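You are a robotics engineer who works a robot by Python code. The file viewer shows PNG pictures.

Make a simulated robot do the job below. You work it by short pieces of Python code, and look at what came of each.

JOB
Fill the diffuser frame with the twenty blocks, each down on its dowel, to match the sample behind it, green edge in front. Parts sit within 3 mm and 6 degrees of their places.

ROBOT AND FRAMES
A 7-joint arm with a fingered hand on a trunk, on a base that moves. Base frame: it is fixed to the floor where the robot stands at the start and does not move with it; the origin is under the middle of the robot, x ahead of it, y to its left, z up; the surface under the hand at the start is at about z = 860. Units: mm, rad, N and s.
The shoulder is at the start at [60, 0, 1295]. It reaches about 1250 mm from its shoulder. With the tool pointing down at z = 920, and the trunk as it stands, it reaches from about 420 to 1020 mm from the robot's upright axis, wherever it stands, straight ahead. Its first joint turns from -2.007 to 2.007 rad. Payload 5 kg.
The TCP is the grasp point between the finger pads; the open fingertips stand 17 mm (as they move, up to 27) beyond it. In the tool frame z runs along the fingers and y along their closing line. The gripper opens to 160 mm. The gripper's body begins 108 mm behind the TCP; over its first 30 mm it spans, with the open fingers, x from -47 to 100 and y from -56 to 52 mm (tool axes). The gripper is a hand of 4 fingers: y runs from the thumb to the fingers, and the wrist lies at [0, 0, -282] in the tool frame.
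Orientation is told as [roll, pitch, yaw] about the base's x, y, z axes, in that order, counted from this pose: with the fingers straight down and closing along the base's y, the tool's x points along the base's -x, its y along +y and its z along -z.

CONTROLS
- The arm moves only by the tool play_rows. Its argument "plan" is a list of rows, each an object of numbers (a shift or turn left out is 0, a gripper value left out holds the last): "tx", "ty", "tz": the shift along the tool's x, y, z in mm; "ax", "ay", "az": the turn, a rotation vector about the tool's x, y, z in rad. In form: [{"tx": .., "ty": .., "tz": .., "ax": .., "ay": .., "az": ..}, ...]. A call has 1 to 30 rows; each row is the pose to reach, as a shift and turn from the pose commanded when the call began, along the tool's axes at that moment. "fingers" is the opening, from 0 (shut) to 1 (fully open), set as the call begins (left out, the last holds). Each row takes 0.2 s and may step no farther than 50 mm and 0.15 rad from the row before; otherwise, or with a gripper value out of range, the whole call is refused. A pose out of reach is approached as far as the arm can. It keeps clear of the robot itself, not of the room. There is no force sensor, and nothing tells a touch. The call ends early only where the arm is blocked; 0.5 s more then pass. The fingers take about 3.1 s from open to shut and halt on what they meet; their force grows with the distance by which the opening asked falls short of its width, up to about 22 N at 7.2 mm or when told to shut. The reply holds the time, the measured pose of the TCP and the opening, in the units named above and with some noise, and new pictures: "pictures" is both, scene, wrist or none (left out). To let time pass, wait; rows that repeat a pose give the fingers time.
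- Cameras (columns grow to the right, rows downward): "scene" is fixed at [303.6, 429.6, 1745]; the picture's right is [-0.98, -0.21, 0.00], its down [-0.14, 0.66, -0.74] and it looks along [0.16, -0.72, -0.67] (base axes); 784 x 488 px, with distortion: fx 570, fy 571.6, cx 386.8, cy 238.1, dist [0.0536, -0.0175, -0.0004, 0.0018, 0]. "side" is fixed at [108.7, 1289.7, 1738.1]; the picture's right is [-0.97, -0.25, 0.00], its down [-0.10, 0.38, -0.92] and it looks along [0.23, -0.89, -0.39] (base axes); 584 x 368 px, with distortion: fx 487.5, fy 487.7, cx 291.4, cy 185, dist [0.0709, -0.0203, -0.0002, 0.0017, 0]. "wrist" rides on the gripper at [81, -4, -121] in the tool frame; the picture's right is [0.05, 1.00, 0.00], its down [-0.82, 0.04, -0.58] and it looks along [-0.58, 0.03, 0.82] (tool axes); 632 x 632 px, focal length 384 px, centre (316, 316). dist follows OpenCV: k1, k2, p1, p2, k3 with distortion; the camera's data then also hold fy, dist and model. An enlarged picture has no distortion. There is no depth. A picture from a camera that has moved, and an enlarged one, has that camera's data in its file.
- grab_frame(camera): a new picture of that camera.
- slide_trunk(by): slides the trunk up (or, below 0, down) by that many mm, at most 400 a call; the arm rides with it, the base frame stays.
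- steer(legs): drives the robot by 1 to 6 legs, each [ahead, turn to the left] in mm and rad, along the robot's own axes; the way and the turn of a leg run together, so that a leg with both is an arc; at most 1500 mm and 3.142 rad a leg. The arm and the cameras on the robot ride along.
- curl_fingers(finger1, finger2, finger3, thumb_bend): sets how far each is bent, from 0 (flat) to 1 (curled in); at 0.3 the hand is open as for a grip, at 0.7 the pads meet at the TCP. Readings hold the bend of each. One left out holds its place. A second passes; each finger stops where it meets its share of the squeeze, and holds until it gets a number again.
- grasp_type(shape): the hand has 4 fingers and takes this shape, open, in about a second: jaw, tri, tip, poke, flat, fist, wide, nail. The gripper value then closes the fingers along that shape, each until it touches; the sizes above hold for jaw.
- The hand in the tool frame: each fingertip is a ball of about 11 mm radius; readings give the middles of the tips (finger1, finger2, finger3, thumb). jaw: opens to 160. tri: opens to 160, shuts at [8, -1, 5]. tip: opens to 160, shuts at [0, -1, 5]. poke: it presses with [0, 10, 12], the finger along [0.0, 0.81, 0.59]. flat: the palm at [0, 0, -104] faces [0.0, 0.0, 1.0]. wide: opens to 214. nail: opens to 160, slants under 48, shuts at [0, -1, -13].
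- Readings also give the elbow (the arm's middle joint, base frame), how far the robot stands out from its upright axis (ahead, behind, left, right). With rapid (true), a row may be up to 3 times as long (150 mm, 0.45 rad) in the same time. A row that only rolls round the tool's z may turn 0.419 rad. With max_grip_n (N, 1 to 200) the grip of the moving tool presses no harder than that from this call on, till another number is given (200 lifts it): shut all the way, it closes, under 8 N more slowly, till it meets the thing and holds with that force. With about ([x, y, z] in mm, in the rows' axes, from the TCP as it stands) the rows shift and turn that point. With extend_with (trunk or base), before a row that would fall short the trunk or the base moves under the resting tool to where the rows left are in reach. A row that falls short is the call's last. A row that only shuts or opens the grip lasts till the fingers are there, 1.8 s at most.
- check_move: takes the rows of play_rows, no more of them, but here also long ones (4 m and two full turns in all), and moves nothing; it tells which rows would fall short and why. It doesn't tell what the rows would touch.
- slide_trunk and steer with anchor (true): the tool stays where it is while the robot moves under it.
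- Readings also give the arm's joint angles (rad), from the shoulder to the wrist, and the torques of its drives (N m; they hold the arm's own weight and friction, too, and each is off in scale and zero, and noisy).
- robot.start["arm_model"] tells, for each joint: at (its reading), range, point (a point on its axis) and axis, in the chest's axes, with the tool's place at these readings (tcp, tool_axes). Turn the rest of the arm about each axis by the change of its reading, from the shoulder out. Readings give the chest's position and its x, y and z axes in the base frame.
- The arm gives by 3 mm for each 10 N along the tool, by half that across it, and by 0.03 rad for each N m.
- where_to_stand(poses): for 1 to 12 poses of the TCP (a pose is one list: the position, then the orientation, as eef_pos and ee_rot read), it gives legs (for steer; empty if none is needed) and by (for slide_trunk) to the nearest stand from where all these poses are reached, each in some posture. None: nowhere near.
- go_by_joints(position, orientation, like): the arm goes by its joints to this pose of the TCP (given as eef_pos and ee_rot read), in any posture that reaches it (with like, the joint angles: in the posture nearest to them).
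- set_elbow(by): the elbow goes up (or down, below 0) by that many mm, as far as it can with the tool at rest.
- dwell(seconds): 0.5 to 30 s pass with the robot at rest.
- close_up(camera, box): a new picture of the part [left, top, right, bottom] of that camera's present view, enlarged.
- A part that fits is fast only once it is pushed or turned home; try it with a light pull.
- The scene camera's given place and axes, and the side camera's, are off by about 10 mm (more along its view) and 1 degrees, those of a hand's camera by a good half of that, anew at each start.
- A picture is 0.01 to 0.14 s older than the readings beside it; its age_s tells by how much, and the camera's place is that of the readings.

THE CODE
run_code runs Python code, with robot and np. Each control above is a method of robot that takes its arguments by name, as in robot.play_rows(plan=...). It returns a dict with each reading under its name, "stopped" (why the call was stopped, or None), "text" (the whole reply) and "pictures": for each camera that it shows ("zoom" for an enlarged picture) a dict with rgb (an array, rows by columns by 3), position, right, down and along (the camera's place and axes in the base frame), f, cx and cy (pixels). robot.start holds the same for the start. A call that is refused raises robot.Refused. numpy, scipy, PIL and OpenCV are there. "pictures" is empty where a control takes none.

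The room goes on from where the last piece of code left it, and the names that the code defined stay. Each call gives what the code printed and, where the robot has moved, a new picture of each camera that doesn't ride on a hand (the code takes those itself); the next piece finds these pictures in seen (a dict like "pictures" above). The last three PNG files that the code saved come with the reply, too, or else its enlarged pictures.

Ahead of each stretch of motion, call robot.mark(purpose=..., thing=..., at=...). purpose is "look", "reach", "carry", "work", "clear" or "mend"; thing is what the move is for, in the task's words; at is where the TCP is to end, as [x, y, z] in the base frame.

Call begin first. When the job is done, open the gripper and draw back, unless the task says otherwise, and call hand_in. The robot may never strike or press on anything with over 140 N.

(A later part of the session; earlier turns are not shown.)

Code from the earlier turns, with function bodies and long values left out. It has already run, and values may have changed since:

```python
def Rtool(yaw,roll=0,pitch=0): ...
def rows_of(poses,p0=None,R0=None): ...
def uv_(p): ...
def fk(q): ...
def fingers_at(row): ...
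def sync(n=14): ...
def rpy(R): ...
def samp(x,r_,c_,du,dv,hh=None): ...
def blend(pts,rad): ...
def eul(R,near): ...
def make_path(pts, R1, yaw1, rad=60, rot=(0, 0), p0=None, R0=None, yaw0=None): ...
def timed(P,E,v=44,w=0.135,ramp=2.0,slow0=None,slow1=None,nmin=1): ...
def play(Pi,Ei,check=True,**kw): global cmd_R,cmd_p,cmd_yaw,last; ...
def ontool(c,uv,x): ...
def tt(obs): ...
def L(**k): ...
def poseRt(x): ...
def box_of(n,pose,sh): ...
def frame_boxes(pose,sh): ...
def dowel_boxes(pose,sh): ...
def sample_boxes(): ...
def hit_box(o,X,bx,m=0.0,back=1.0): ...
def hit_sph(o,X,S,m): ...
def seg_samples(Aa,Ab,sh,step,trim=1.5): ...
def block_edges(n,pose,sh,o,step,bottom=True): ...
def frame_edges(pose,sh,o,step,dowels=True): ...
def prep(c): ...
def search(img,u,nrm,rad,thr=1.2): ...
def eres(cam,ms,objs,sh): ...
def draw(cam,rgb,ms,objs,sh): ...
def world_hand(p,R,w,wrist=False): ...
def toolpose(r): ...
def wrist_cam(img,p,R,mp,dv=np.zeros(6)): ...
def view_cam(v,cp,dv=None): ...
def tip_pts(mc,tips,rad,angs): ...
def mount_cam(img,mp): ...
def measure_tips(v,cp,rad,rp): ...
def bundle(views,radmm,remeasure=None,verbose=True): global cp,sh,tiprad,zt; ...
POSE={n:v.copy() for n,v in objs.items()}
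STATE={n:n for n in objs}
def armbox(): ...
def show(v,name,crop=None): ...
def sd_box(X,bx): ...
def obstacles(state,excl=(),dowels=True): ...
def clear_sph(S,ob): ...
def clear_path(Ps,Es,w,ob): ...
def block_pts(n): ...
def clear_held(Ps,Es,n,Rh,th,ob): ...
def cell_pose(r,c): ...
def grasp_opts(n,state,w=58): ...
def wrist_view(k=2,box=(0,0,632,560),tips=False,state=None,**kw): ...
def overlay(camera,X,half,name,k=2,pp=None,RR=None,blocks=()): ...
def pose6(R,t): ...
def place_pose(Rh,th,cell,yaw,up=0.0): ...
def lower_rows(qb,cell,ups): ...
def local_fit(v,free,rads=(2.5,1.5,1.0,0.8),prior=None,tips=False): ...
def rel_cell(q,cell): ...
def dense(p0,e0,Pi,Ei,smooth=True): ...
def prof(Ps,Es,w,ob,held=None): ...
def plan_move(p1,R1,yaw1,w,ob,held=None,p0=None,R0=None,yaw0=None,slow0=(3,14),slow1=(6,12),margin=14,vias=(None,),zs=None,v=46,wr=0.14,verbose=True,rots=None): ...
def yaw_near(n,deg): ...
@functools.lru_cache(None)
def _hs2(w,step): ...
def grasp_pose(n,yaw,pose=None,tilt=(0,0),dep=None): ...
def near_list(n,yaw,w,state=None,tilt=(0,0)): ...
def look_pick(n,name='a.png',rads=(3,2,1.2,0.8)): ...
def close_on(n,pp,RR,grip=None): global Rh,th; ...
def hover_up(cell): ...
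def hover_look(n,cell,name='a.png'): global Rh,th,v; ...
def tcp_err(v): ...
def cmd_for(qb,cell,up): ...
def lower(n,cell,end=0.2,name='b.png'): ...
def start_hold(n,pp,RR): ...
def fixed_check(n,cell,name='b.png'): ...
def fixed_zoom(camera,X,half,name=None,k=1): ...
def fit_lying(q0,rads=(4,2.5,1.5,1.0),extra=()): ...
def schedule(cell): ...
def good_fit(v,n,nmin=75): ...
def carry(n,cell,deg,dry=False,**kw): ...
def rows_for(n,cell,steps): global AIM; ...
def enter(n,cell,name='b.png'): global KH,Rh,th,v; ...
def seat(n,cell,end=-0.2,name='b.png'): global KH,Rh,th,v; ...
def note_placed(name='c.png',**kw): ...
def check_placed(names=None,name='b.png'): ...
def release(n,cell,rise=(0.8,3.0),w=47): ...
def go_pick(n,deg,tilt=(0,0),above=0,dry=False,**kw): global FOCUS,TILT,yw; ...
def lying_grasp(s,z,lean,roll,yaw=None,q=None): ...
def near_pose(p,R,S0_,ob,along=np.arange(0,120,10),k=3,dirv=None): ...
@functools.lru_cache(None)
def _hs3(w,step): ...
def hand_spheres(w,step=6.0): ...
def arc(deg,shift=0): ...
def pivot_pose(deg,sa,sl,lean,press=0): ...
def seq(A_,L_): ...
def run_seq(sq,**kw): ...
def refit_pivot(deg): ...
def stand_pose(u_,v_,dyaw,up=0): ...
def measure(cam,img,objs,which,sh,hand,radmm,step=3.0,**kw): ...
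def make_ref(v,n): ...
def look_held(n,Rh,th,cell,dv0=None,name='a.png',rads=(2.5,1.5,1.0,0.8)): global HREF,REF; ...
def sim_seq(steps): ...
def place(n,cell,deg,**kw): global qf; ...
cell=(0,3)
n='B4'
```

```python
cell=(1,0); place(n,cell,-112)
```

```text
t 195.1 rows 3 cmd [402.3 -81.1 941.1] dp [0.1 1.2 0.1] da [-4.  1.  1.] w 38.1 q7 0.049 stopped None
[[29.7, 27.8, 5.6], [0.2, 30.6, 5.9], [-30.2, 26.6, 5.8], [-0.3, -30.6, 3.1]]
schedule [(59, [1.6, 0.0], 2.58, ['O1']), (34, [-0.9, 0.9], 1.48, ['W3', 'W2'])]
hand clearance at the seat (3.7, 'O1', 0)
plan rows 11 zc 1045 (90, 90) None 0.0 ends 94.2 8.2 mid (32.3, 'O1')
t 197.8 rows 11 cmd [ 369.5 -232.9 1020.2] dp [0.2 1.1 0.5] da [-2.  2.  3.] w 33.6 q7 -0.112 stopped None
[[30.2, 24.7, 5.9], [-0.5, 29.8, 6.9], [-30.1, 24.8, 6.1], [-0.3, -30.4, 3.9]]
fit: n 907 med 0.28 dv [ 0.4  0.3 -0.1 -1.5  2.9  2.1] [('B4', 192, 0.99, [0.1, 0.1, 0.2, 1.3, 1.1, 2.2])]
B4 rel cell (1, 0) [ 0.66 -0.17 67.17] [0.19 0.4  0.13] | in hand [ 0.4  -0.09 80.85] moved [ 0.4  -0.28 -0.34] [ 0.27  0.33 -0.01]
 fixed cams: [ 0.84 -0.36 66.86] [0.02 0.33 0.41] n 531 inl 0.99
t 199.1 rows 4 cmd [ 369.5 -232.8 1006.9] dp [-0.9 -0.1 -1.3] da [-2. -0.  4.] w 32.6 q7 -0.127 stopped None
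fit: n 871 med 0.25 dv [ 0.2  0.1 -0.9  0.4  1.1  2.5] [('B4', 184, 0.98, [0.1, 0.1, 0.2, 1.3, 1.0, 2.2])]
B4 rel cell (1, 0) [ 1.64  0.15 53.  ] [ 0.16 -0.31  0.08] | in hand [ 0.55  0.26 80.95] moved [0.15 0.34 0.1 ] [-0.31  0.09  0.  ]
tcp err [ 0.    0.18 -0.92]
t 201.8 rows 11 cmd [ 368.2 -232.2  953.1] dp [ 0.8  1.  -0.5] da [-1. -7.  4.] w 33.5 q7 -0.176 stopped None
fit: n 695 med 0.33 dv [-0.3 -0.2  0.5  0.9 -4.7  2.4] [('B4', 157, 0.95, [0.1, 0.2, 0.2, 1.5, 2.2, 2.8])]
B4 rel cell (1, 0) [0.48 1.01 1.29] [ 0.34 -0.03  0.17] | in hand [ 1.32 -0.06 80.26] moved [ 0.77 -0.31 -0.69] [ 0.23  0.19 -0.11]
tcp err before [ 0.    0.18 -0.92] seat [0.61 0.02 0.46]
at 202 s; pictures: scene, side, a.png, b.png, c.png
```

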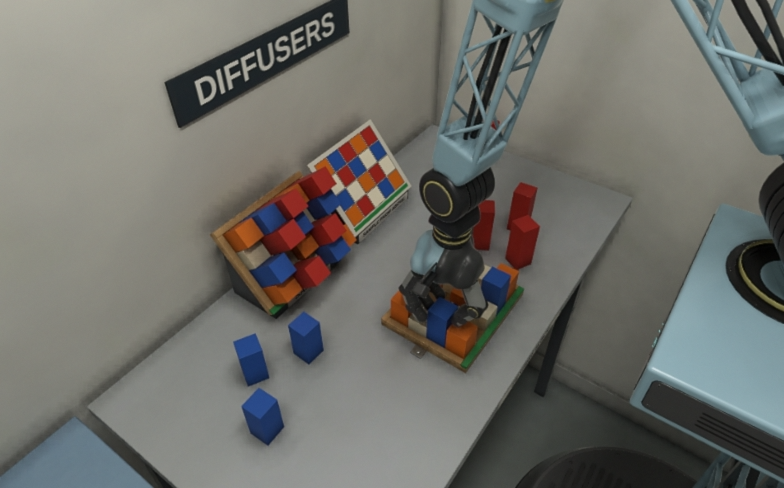

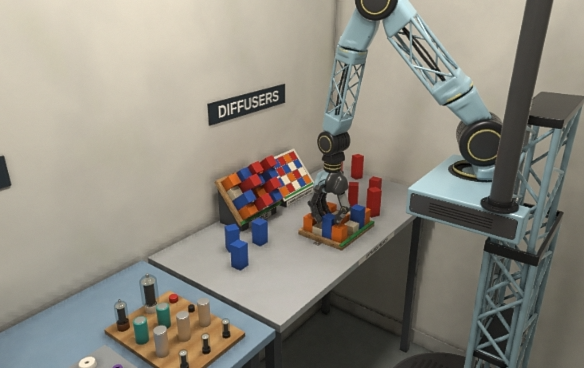

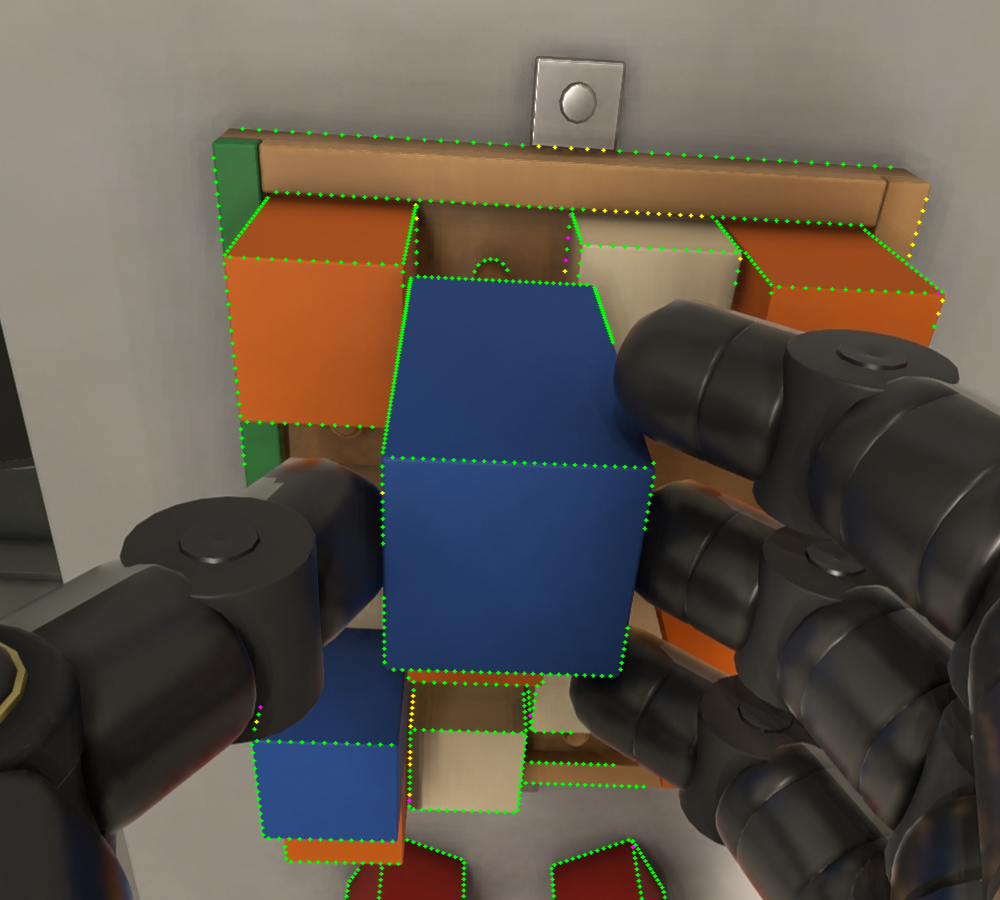

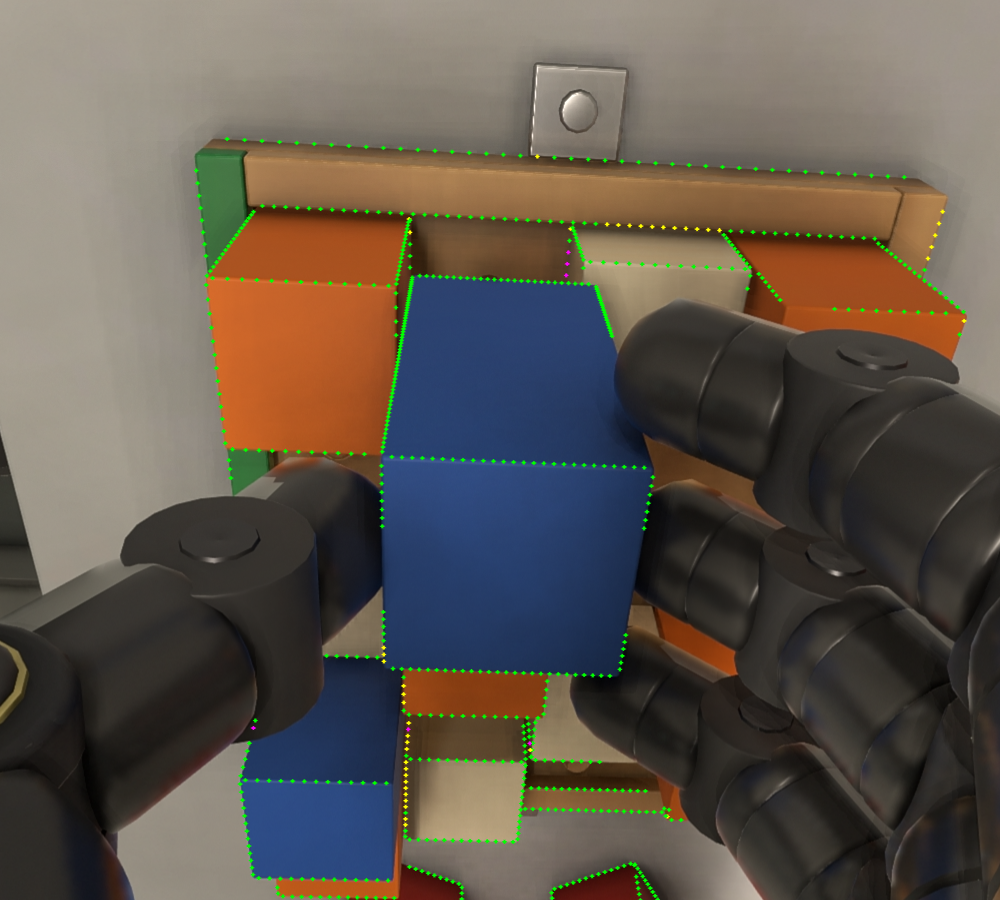

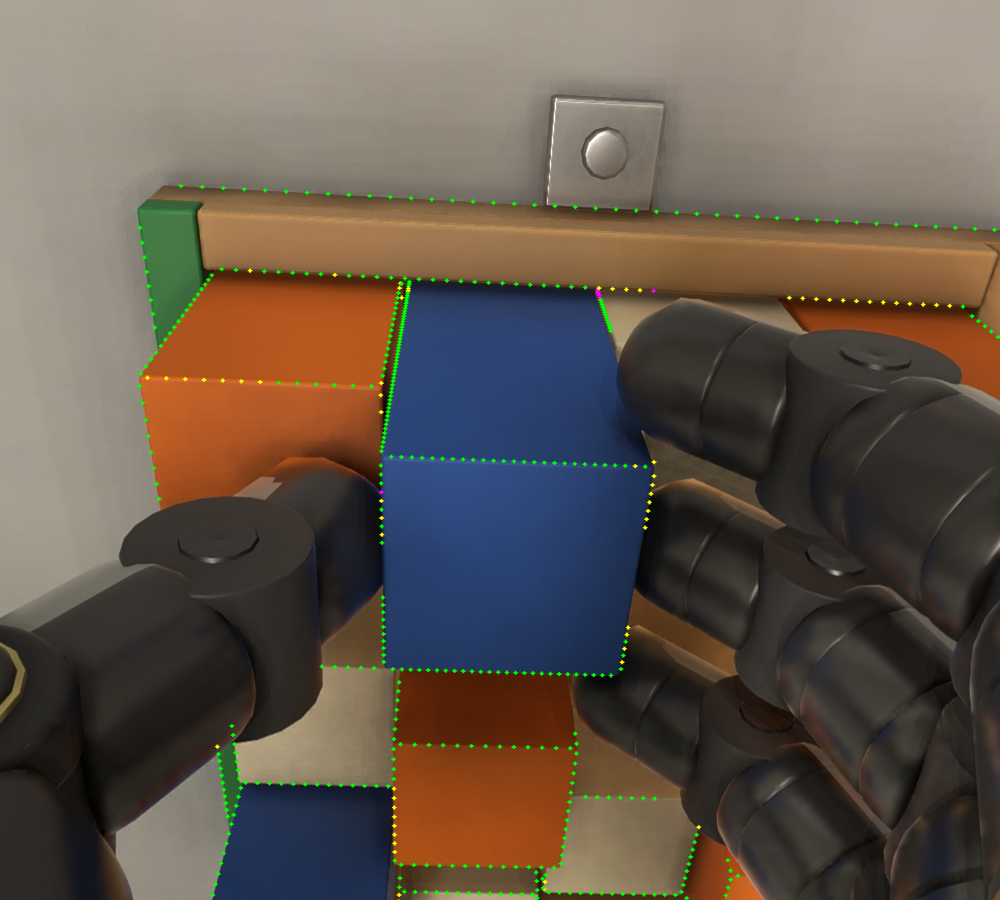

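```python
release(n,cell); n='B1'; go_pick(n,-111); v,pp,RR=look_pick(n); note_placed()
```

```text
t 203.3 rows 2 cmd [ 368.2 -232.2  956.1] dp [-0.6  0.1 -0.1] da [-3.  2.  2.] w 47.1 q7 -0.169 stopped None
plan rows 13 zc 993 (90, 90) None 0.0 ends 3.8 4.8 mid (17.4, 'B4')
t 206.4 rows 13 cmd [620.3   8.3 941.1] dp [-0.5  0.5 -1.1] da [ 1. -0. -4.] w 50.9 q7 0.311 stopped None
fit: n 508 med 0.22 dv [-0.4  0.2 -0.7  1.6  0.9 -4.1] [('B1', 242, 1.0, [0.1, 0.2, 0.0, 0.1, 0.1, 2.5])]
B1 moved [ 0.12 -0.06] 0.22 top in tool [ 0.12  0.7  -4.04] yaw err 0.46
 placed W1 (0, 2) [-0.04  0.22  0.08] yaw 0.15 n 230 inl 0.97
 placed W3 (1, 1) [0.23 0.1  0.01] yaw 0.32 n 43 inl 1.0
 placed W4 (1, 4) [ 0.04 -0.23  0.03] yaw -0.32 n 64 inl 0.97
 placed W5 (2, 3) [ 0.24 -0.33  0.17] yaw -0.08 n 122 inl 0.98
 placed W2 (2, 0) [-0.21 -0.09  0.13] yaw 0.3 n 132 inl 0.96
 placed O1 (0, 0) [-0.19 -0.26  0.23] yaw 0.21 n 307 inl 0.99
 placed O4 (1, 2) [0.34 0.01 0.  ] yaw 0.34 n 204 inl 0.99
 placed O2 (3, 0) [ 0.17 -0.52 -0.08] yaw 0.49 n 254 inl 0.99
 placed O5 (3, 3) [ 0.37  0.   -0.13] yaw 0.18 n 288 inl 1.0
 placed O3 (0, 4) [ 0.24 -0.51  0.03] yaw 0.84 n 124 inl 0.99
 placed B5 (0, 3) [ 0.27 -0.22  0.06] yaw 0.2 n 329 inl 0.99
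 placed B4 (1, 0) [-0.1  -0.38  0.01] yaw 0.52 n 332 inl 0.87
at 206 s; pictures: scene, side, a.png, c.png
```

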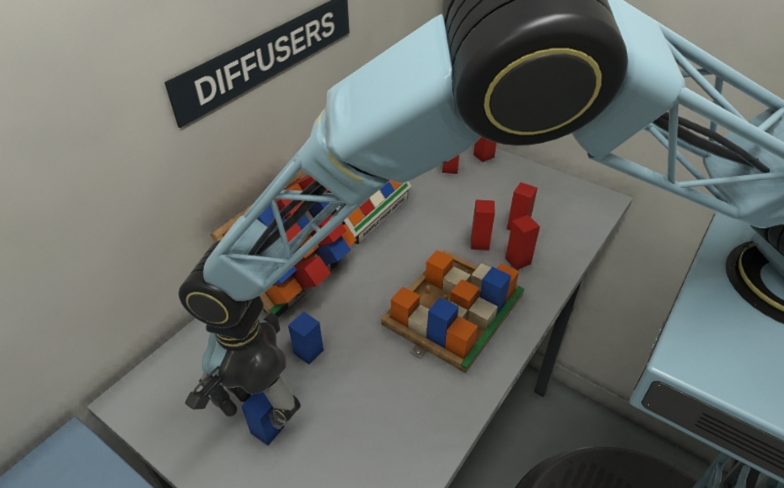

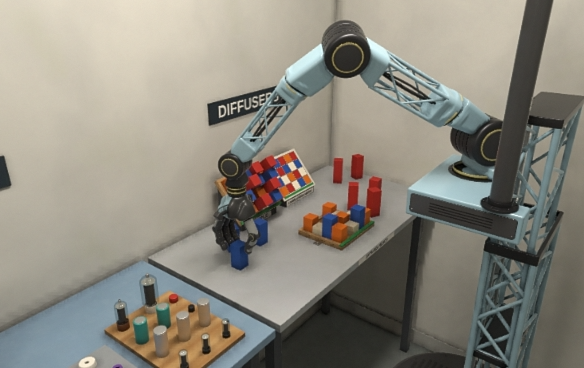

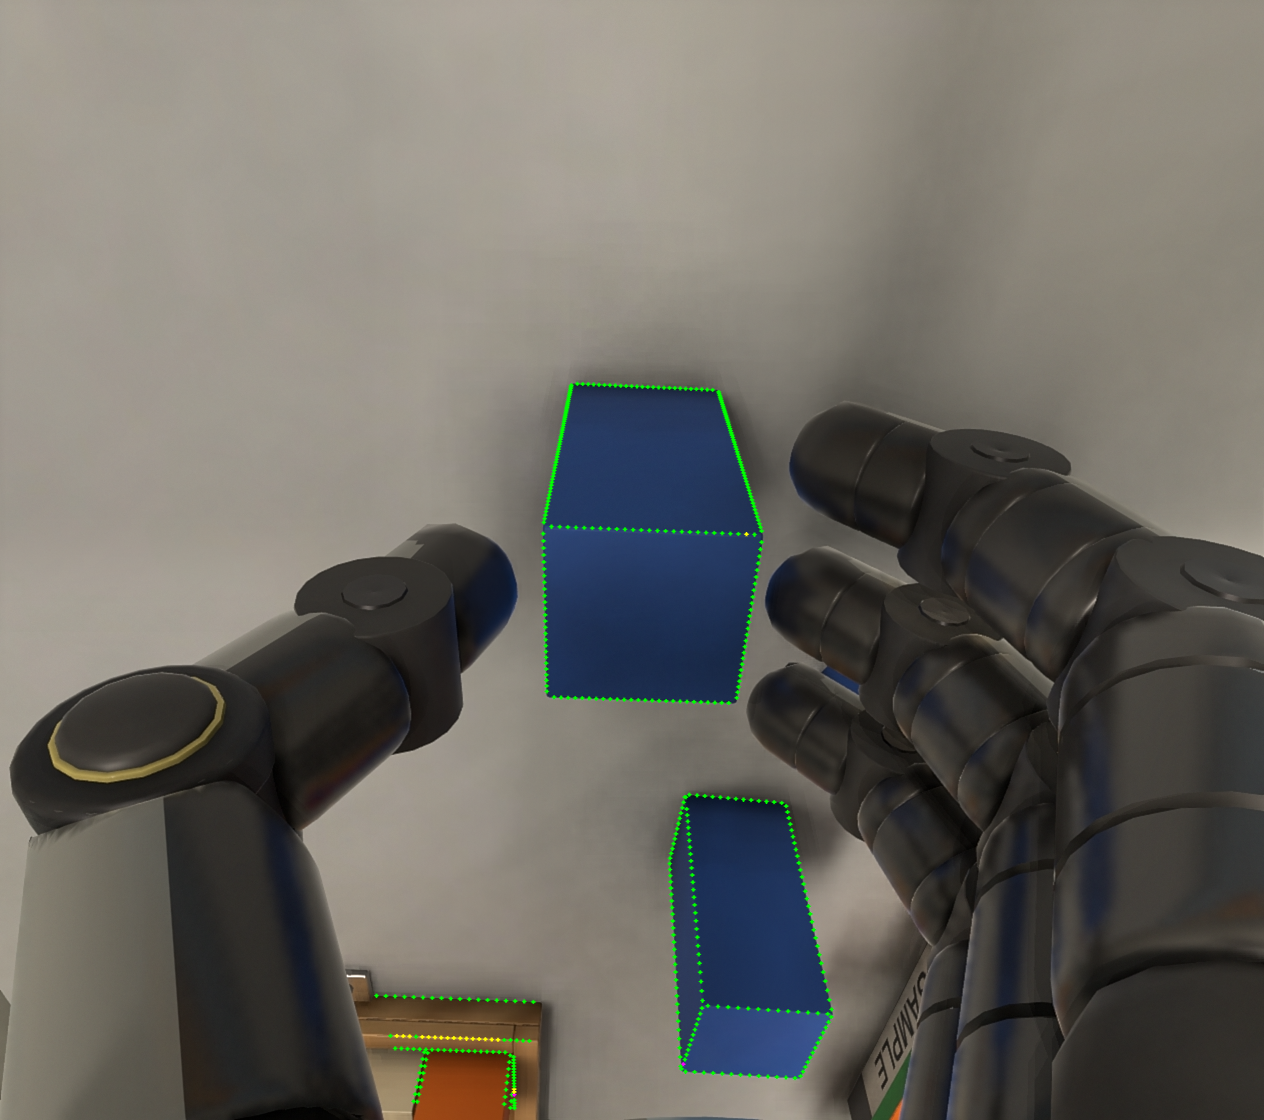

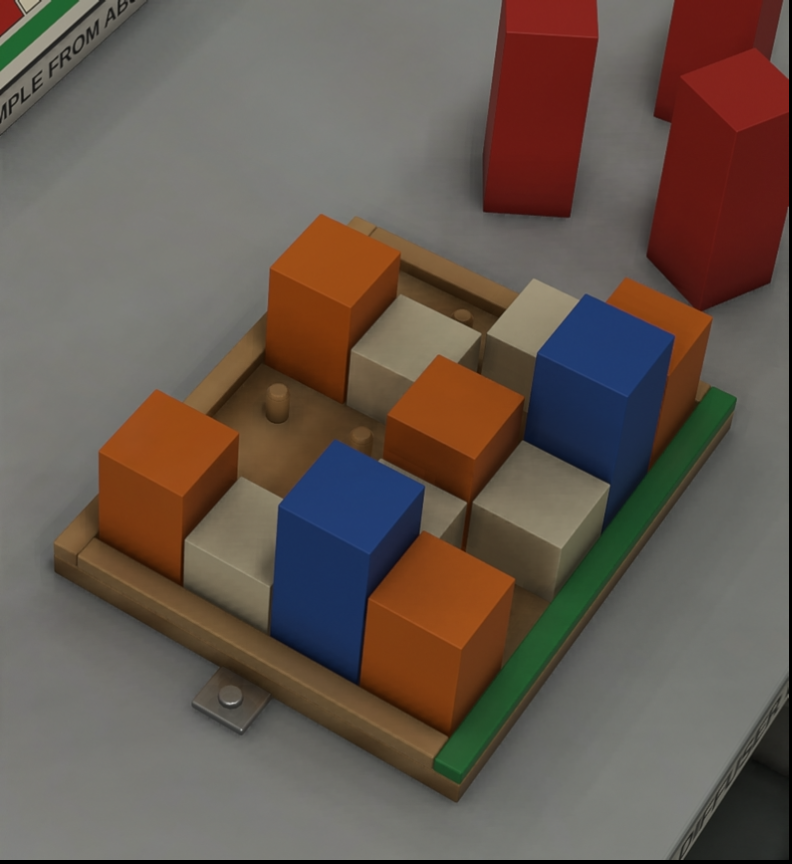

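```python
cell=(2,4); place(n,cell,-112)
```

```text
t 207.4 rows 3 cmd [621.3   8.1 942.1] dp [-0.5  2.3 -0.6] da [ 3.  1. -2.] w 35.2 q7 0.304 stopped None
[[29.7, 26.9, 5.8], [-0.5, 30.0, 7.1], [-30.1, 27.4, 7.0], [-0.1, -29.6, 4.0]]
schedule [(59, [-1.3, 0.0], 2.6, ['O5']), (34, [1.7, -2.2], 2.59, ['W4', 'W5'])]
hand clearance at the seat (2.8, 'O5', 0)
plan rows 19 zc 1045 (90, 90) None 0.0 ends 22.2 8.7 mid (27.1, 'B4')
t 211.7 rows 19 cmd [ 341.4 -398.5 1020.2] dp [ 0.1 -0.5 -0.4] da [ 0. -4. -3.] w 33.6 q7 -0.494 stopped None
[[30.5, 26.9, 6.2], [0.4, 30.9, 7.1], [-30.1, 27.4, 7.0], [0.3, -29.4, 3.3]]
fit: n 964 med 0.3 dv [-0.  -0.4 -0.5  1.1 -0.3 -2. ] [('B1', 193, 0.99, [0.1, 0.1, 0.2, 1.1, 1.1, 2.0])]
B1 rel cell (2, 4) [-2.3  -0.42 66.85] [-0.12  1.29 -0.2 ] | in hand [-0.02 -0.44 80.8 ] moved [-0.02 -0.63 -0.4 ] [ 1.28 -0.19  0.09]
 fixed cams: [-2.37 -0.68 66.57] [-0.24  1.34  0.08] n 526 inl 0.99
t 212.8 rows 4 cmd [ 340.3 -398.2 1006.9] dp [ 0.7 -0.7 -0.1] da [ 1.  2. -4.] w 33.6 q7 -0.529 stopped None
fit: n 971 med 0.26 dv [ 0.9 -0.5  0.4  2.5  2.8 -4.6] [('B1', 192, 1.0, [0.1, 0.1, 0.1, 1.1, 1.0, 1.9])]
B1 rel cell (2, 4) [-1.86  0.31 54.45] [ 0.39  0.12 -0.2 ] | in hand [ 0.44 -0.63 80.84] moved [ 0.46 -0.19  0.04] [-0.08  0.36  0.01]
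tcp err [ 0.31 -0.07  0.39]
t 215.3 rows 11 cmd [ 341.9 -398.7  952.4] dp [ 1.  -0.2 -0.8] da [ 0. -1.  5.] w 33.7 q7 -0.578 stopped None
fit: n 772 med 0.29 dv [ 0.4  0.4  0.1 -0.2 -1.1  3.1] [('B1', 124, 0.99, [0.3, 0.4, 0.2, 2.3, 3.7, 2.3])]
B1 rel cell (2, 4) [0.11 0.26 0.35] [-0.1   0.03  0.33] | in hand [ 0.26 -0.79 80.06] moved [-0.17 -0.16 -0.78] [ 0.19 -0.08 -0.02]
tcp err before [ 0.31 -0.07  0.39] seat [0.67 0.42 0.08]
at 215 s; pictures: scene, side, a.png, b.png, c.png
```

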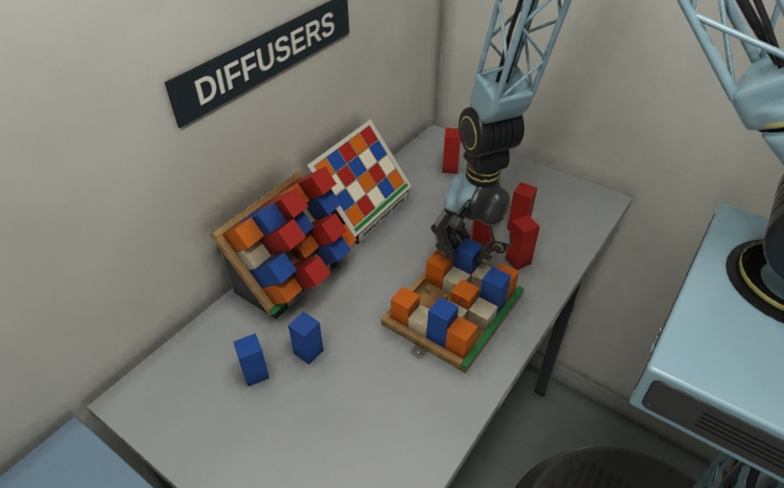

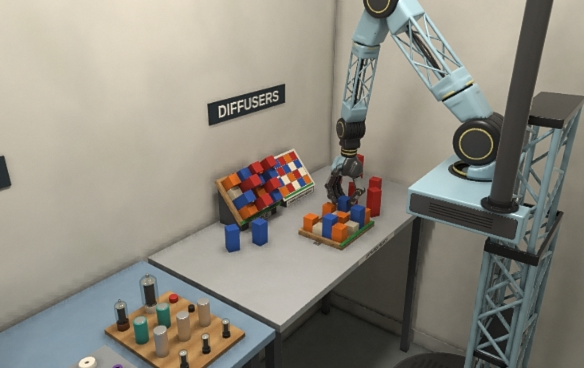

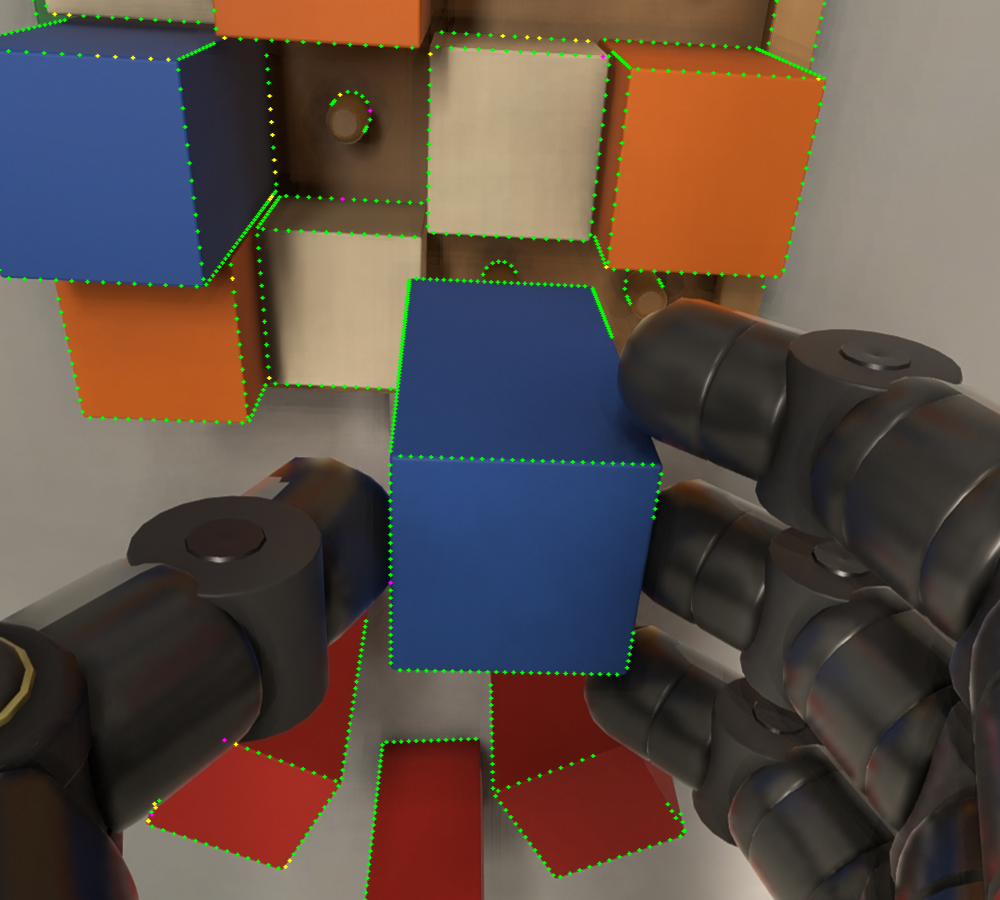

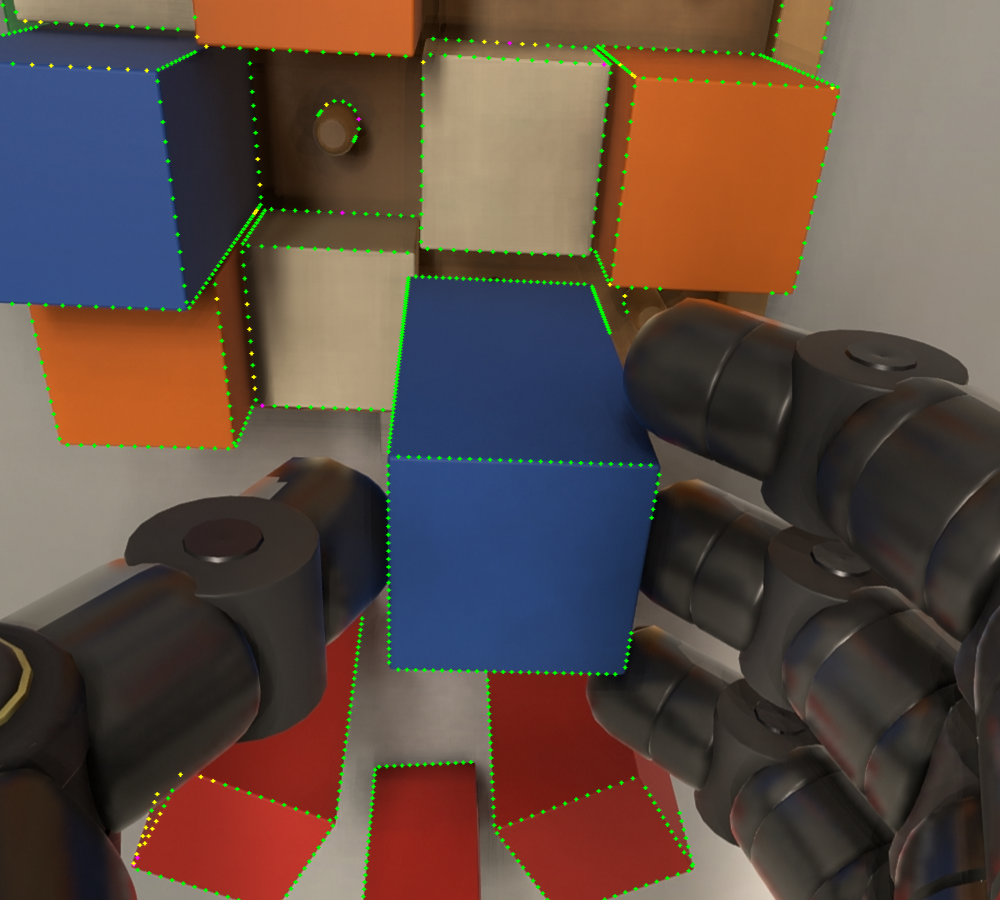

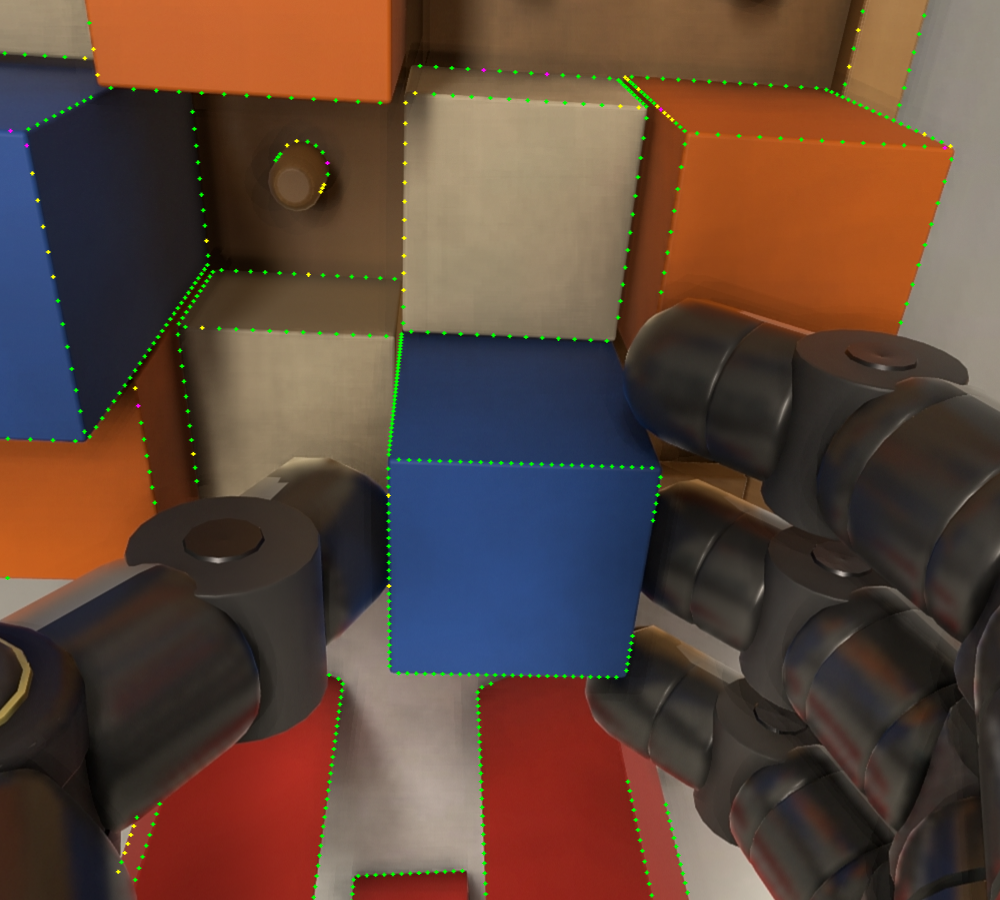

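```python
import inspect
_sv=STATE['B1']; POSE['tmpB1f']=cell_pose(2,4); STATE['B1']='tmpB1f'
print('--A'); sim_seq([('B2',-51,(2,2),-22),('B3',-26,(3,1),-22),('R3',7,(3,4),-22),('R4',-18,(1,3),-22),('R5',-49,(3,2),-22),('R1',6,(2,1),-22),('R2',-45,(0,1),-22)])
print('--B'); sim_seq([('B2',-141,(2,2),-112),('B3',-26,(3,1),-22),('R5',-49,(3,4),-22),('R4',-18,(1,3),-22),('R3',7,(3,2),-22),('R1',6,(2,1),-22),('R2',-45,(0,1),-22)])
STATE['B1']=_sv
for k in ['R1','R2','R3','R4','R5','B2','B3']: print(k,np.round(POSE[k][:3],1),np.round(np.degrees(POSE[k][5]),1))
```

```text
--A
B2 -51 [('B3', 16.1), ('sample5', 56.6)] -> (2, 2) -22 [(-23, 0.6, 'B4'), (-113, 11.1, 'B5'), (-203, 0.6, 'B1')]
B3 -26 [('sample1', 8.8), ('sample11', 35.3)] -> (3, 1) -22 [(-23, 8.0, 'B2'), (-113, 8.0, 'B2'), (-203, -19.9, 'B2')]
R3 7 [('R5', 11.7), ('B1', 26.1)] -> (3, 4) -22 [(-23, 99, ''), (-113, 99, ''), (-203, 99, '')]
R4 -18 [('R5', 9.8), ('R3', 116.8)] -> (1, 3) -22 [(-23, 99, ''), (-113, 0.6, 'R3'), (-203, 18.8, 'R3')]
R5 -49 [('B1', 40.0), ('O3', 42.7)] -> (3, 2) -22 [(-23, 4.7, 'R3'), (-113, 11.1, 'R4'), (-203, 0.6, 'R3')]
R1 6 [('R2', 45.7), ('sample22', 93.0)] -> (2, 1) -22 [(-23, 8.0, 'R5'), (-113, -19.9, 'R5'), (-203, -19.9, 'R5')]
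R2 -45 [('wallR', 17.4), ('wallB', 141.1)] -> (0, 1) -22 [(-23, 11.1, 'R4'), (-113, 0.6, 'R1'), (-203, 0.6, 'R4')]
total turn 320
--B
B2 -141 [('sample5', 37.6), ('B3', 41.0)] -> (2, 2) -112 [(-23, 0.6, 'B4'), (-113, 11.1, 'B5'), (-203, 0.6, 'B1')]
B3 -26 [('sample1', 8.8), ('sample11', 35.3)] -> (3, 1) -22 [(-23, 8.0, 'B2'), (-113, 8.0, 'B2'), (-203, -19.9, 'B2')]
R5 -49 [('R3', 15.8), ('B1', 40.0)] -> (3, 4) -22 [(-23, 31.8, 'R3'), (-113, 99, ''), (-203, 26.8, 'R3')]
R4 -18 [('R3', 5.5), ('R5', 116.8)] -> (1, 3) -22 [(-23, 99, ''), (-113, 0.6, 'R5'), (-203, 18.8, 'R5')]
R3 7 [('R5', 15.1), ('B1', 26.1)] -> (3, 2) -22 [(-23, 4.7, 'R5'), (-113, 11.1, 'R4'), (-203, 0.6, 'R5')]
R1 6 [('R2', 45.7), ('sample22', 93.0)] -> (2, 1) -22 [(-23, 8.0, 'R3'), (-113, -19.9, 'R3'), (-203, -19.9, 'R3')]
R2 -45 [('wallR', 17.4), ('wallB', 141.1)] -> (0, 1) -22 [(-23, 11.1, 'R4'), (-113, 0.6, 'R1'), (-203, 0.6, 'R4')]
total turn 370
R1 [ 434.  -776.2  860.2] 5.8
R2 [ 356.  -850.   860.2] 45.0
R3 [ 327.4 -515.1  860.2] 7.3
R4 [ 248.7 -588.7  860.2] -17.5
R5 [ 241.1 -478.7  860.2] 41.3
B2 [682.5 -87.9 860.2] 39.4
B3 [ 604.5 -153.7  860.2] -25.5
at 215 s; pictures: none, as the robot has not moved
```

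```python
release(n,cell); n='B2'; go_pick(n,-141); v,pp,RR=look_pick(n); note_placed()
```

```text
t 217.1 rows 2 cmd [ 341.9 -398.7  955.4] dp [ 0.9 -0.1 -0.8] da [-1. -4.  2.] w 46.0 q7 -0.578 stopped None
plan rows 17 zc 1028 (90, 90) None 0.0 ends 2.8 5.1 mid (18.4, 'sample11')
t 221.0 rows 17 cmd [682.3 -88.5 941.1] dp [ 1.1  2.  -1.1] da [-1. -1.  3.] w 52.0 q7 0.6 stopped None
fit: n 602 med 0.22 dv [-0.2  0.5 -0.3  1.3  0.7  0.8] [('B2', 242, 0.97, [0.1, 0.1, 0.0, 0.1, 0.1, 2.4])]
B2 moved [-0.11  0.17] 0.21 top in tool [ 0.18  0.27 -3.63] yaw err 0.17
 placed W1 (0, 2) [-0.05  0.25  0.12] yaw 0.13 n 230 inl 0.97
 placed W3 (1, 1) [0.23 0.1  0.01] yaw 0.36 n 43 inl 1.0
 placed W4 (1, 4) [ 0.03 -0.1   0.18] yaw 0.02 n 64 inl 1.0
 placed W5 (2, 3) [ 0.2  -0.3   0.24] yaw -0.2 n 122 inl 0.98
 placed W2 (2, 0) [-0.18 -0.14  0.08] yaw 0.3 n 132 inl 0.96
 placed O1 (0, 0) [-0.2  -0.27  0.24] yaw 0.25 n 307 inl 0.99
 placed O4 (1, 2) [0.33 0.09 0.09] yaw 0.22 n 202 inl 0.95
 placed O2 (3, 0) [ 0.18 -0.54 -0.09] yaw 0.51 n 254 inl 0.99
 placed O5 (3, 3) [ 0.37 -0.   -0.14] yaw 0.19 n 288 inl 1.0
 placed O3 (0, 4) [ 0.23 -0.5   0.02] yaw 0.83 n 124 inl 0.99
 placed B5 (0, 3) [ 0.27 -0.21  0.06] yaw 0.22 n 329 inl 0.99
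 placed B4 (1, 0) [-0.13 -0.35  0.06] yaw 0.62 n 307 inl 0.87
 placed B1 (2, 4) [ 0.28  0.02 -0.1 ] yaw 0.66 n 297 inl 0.99
at 221 s; pictures: scene, side, a.png, c.png
```

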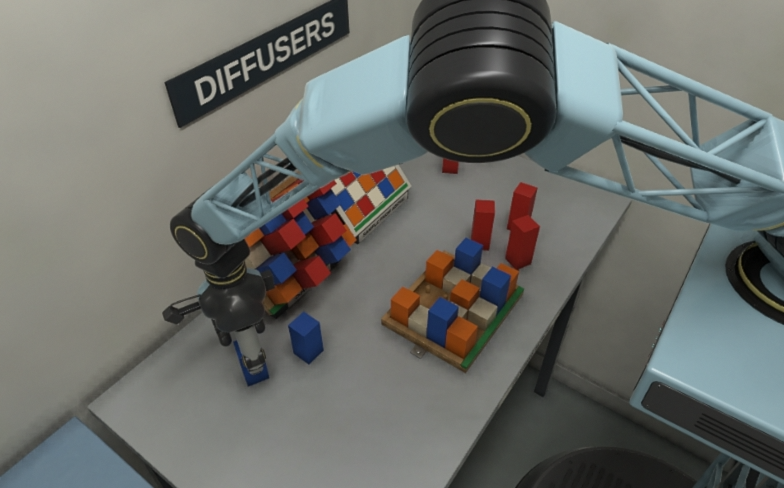

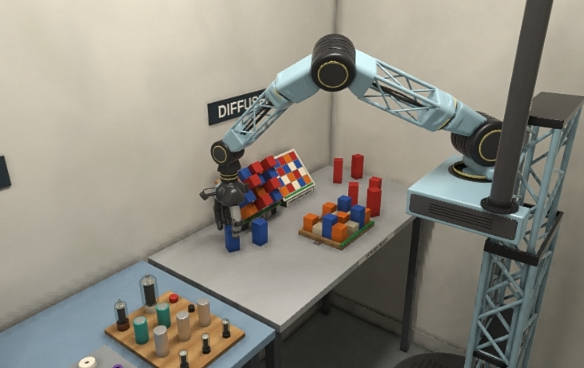

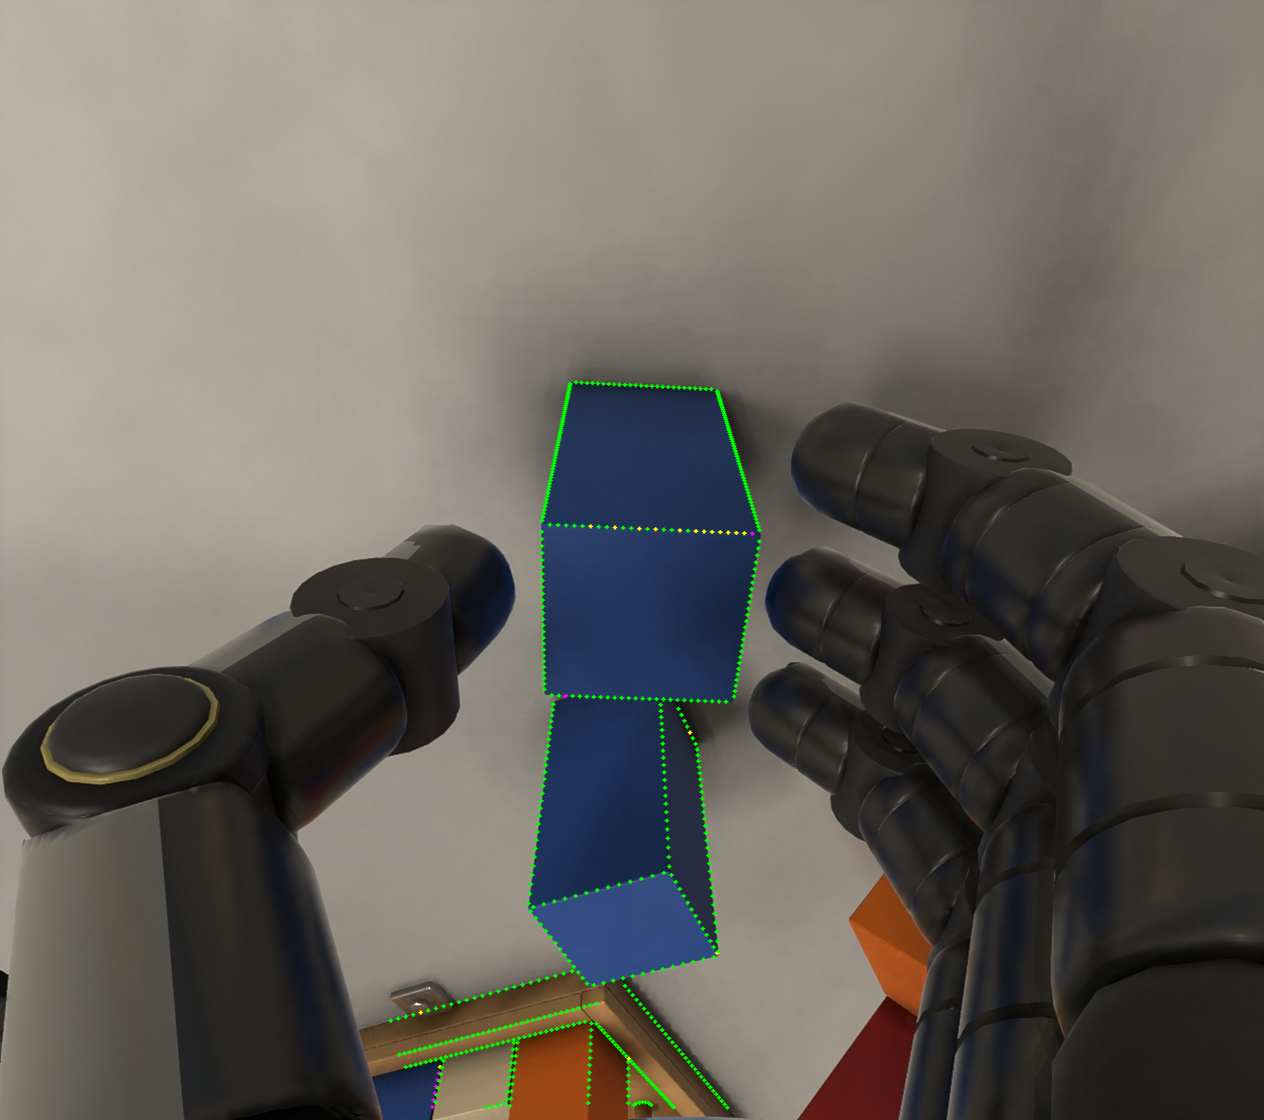

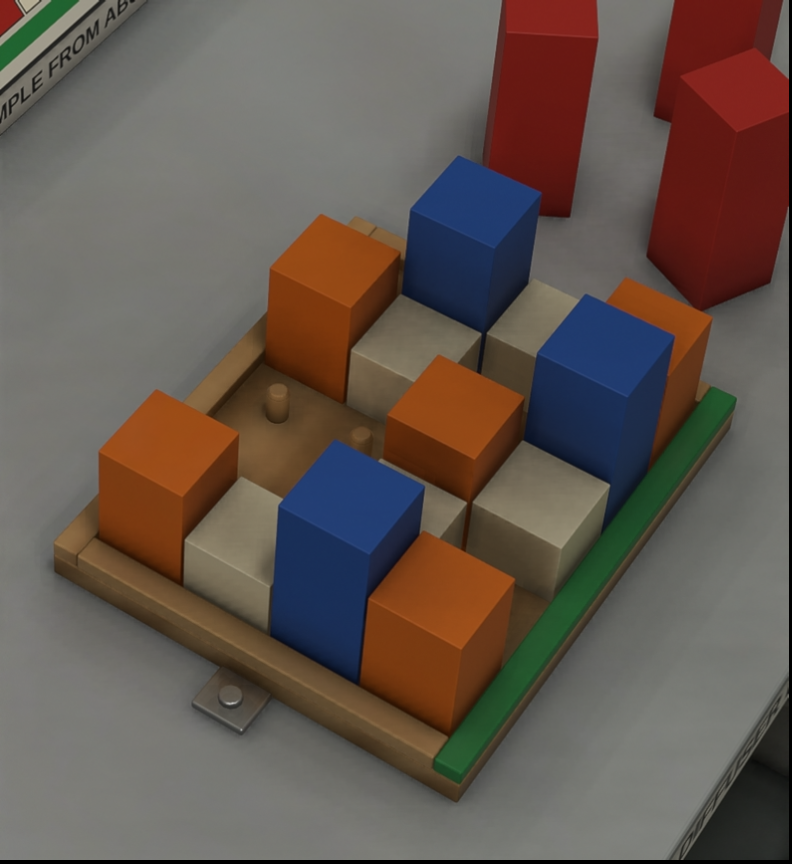

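```python
cell=(2,2); place(n,cell,-112)
```

```text
t 222.1 rows 3 cmd [682.8 -88.8 941.7] dp [-1.   0.9 -0.6] da [1. 0. 0.] w 35.2 q7 0.6 stopped None
[[29.7, 26.7, 6.5], [0.1, 31.1, 5.8], [-30.0, 26.5, 5.8], [0.7, -28.5, 2.8]]
schedule [(59, [2.2, 1.7], 2.6, ['O4', 'O5']), (34, [2.0, 1.3], 2.6, ['W3', 'W5'])]
hand clearance at the seat (2.8, 'O5', 0)
plan rows 16 zc 1045 (60, 30) None 0.0 ends 38.1 8.2 mid (16.8, 'B3')
t 225.8 rows 16 cmd [ 376.8 -322.7 1020.3] dp [-0.7  0.3 -0.2] da [ 0.  5. -6.] w 32.7 q7 -0.339 stopped None
[[29.4, 24.5, 5.7], [-0.3, 30.7, 7.0], [-30.0, 26.5, 5.8], [-0.4, -30.5, 5.0]]
fit: n 1159 med 0.35 dv [ 1.7 -0.6 -0.3  3.3  6.1 -5. ] [('B2', 185, 0.97, [0.1, 0.1, 0.2, 1.1, 1.1, 2.2])]
B2 rel cell (2, 2) [ 1.52  1.84 66.18] [-0.2   0.49 -0.25] | in hand [ 0.16  0.12 81.71] moved [ 0.16 -0.07  0.52] [ 0.1  -0.23 -0.04]
 fixed cams: [ 1.65  1.61 66.01] [-0.3   0.32  0.14] n 521 inl 1.0
t 227.1 rows 4 cmd [ 376.5 -323.1 1007.9] dp [ 0.7  1.6 -0.4] da [2. 4. 1.] w 33.3 q7 -0.374 stopped None
fit: n 1100 med 0.36 dv [ 1.6 -0.4 -0.9  3.5  4.8  1.5] [('B2', 182, 0.99, [0.1, 0.1, 0.2, 1.1, 1.0, 2.1])]
B2 rel cell (2, 2) [ 2.15  1.71 53.34] [-0.18  0.01  0.29] | in hand [-0.12  0.31 81.58] moved [-0.28  0.19 -0.14] [-0.12 -0.25 -0.06]
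tcp err [ 0.61  0.29 -0.9 ]
t 229.8 rows 11 cmd [ 373.8 -324.   953.8] dp [ 1.7  0.1 -0.6] da [-1.  1. -4.] w 33.5 q7 -0.429 stopped None
fit: n 888 med 0.42 dv [ 1.4  0.1  0.1 -2.   2.8 -3.4] [('B2', 185, 0.93, [0.1, 0.1, 0.2, 1.2, 1.0, 2.1])]
B2 rel cell (2, 2) [-0.37 -0.28  0.71] [ 0.    0.66 -0.19] | in hand [ 0.24 -0.58 81.1 ] moved [ 0.36 -0.89 -0.48] [ 0.72  0.21 -0.04]
tcp err before [ 0.61  0.29 -0.9 ] seat [ 0.87 -0.3   0.07]
at 230 s; pictures: scene, side, a.png, b.png, c.png
```

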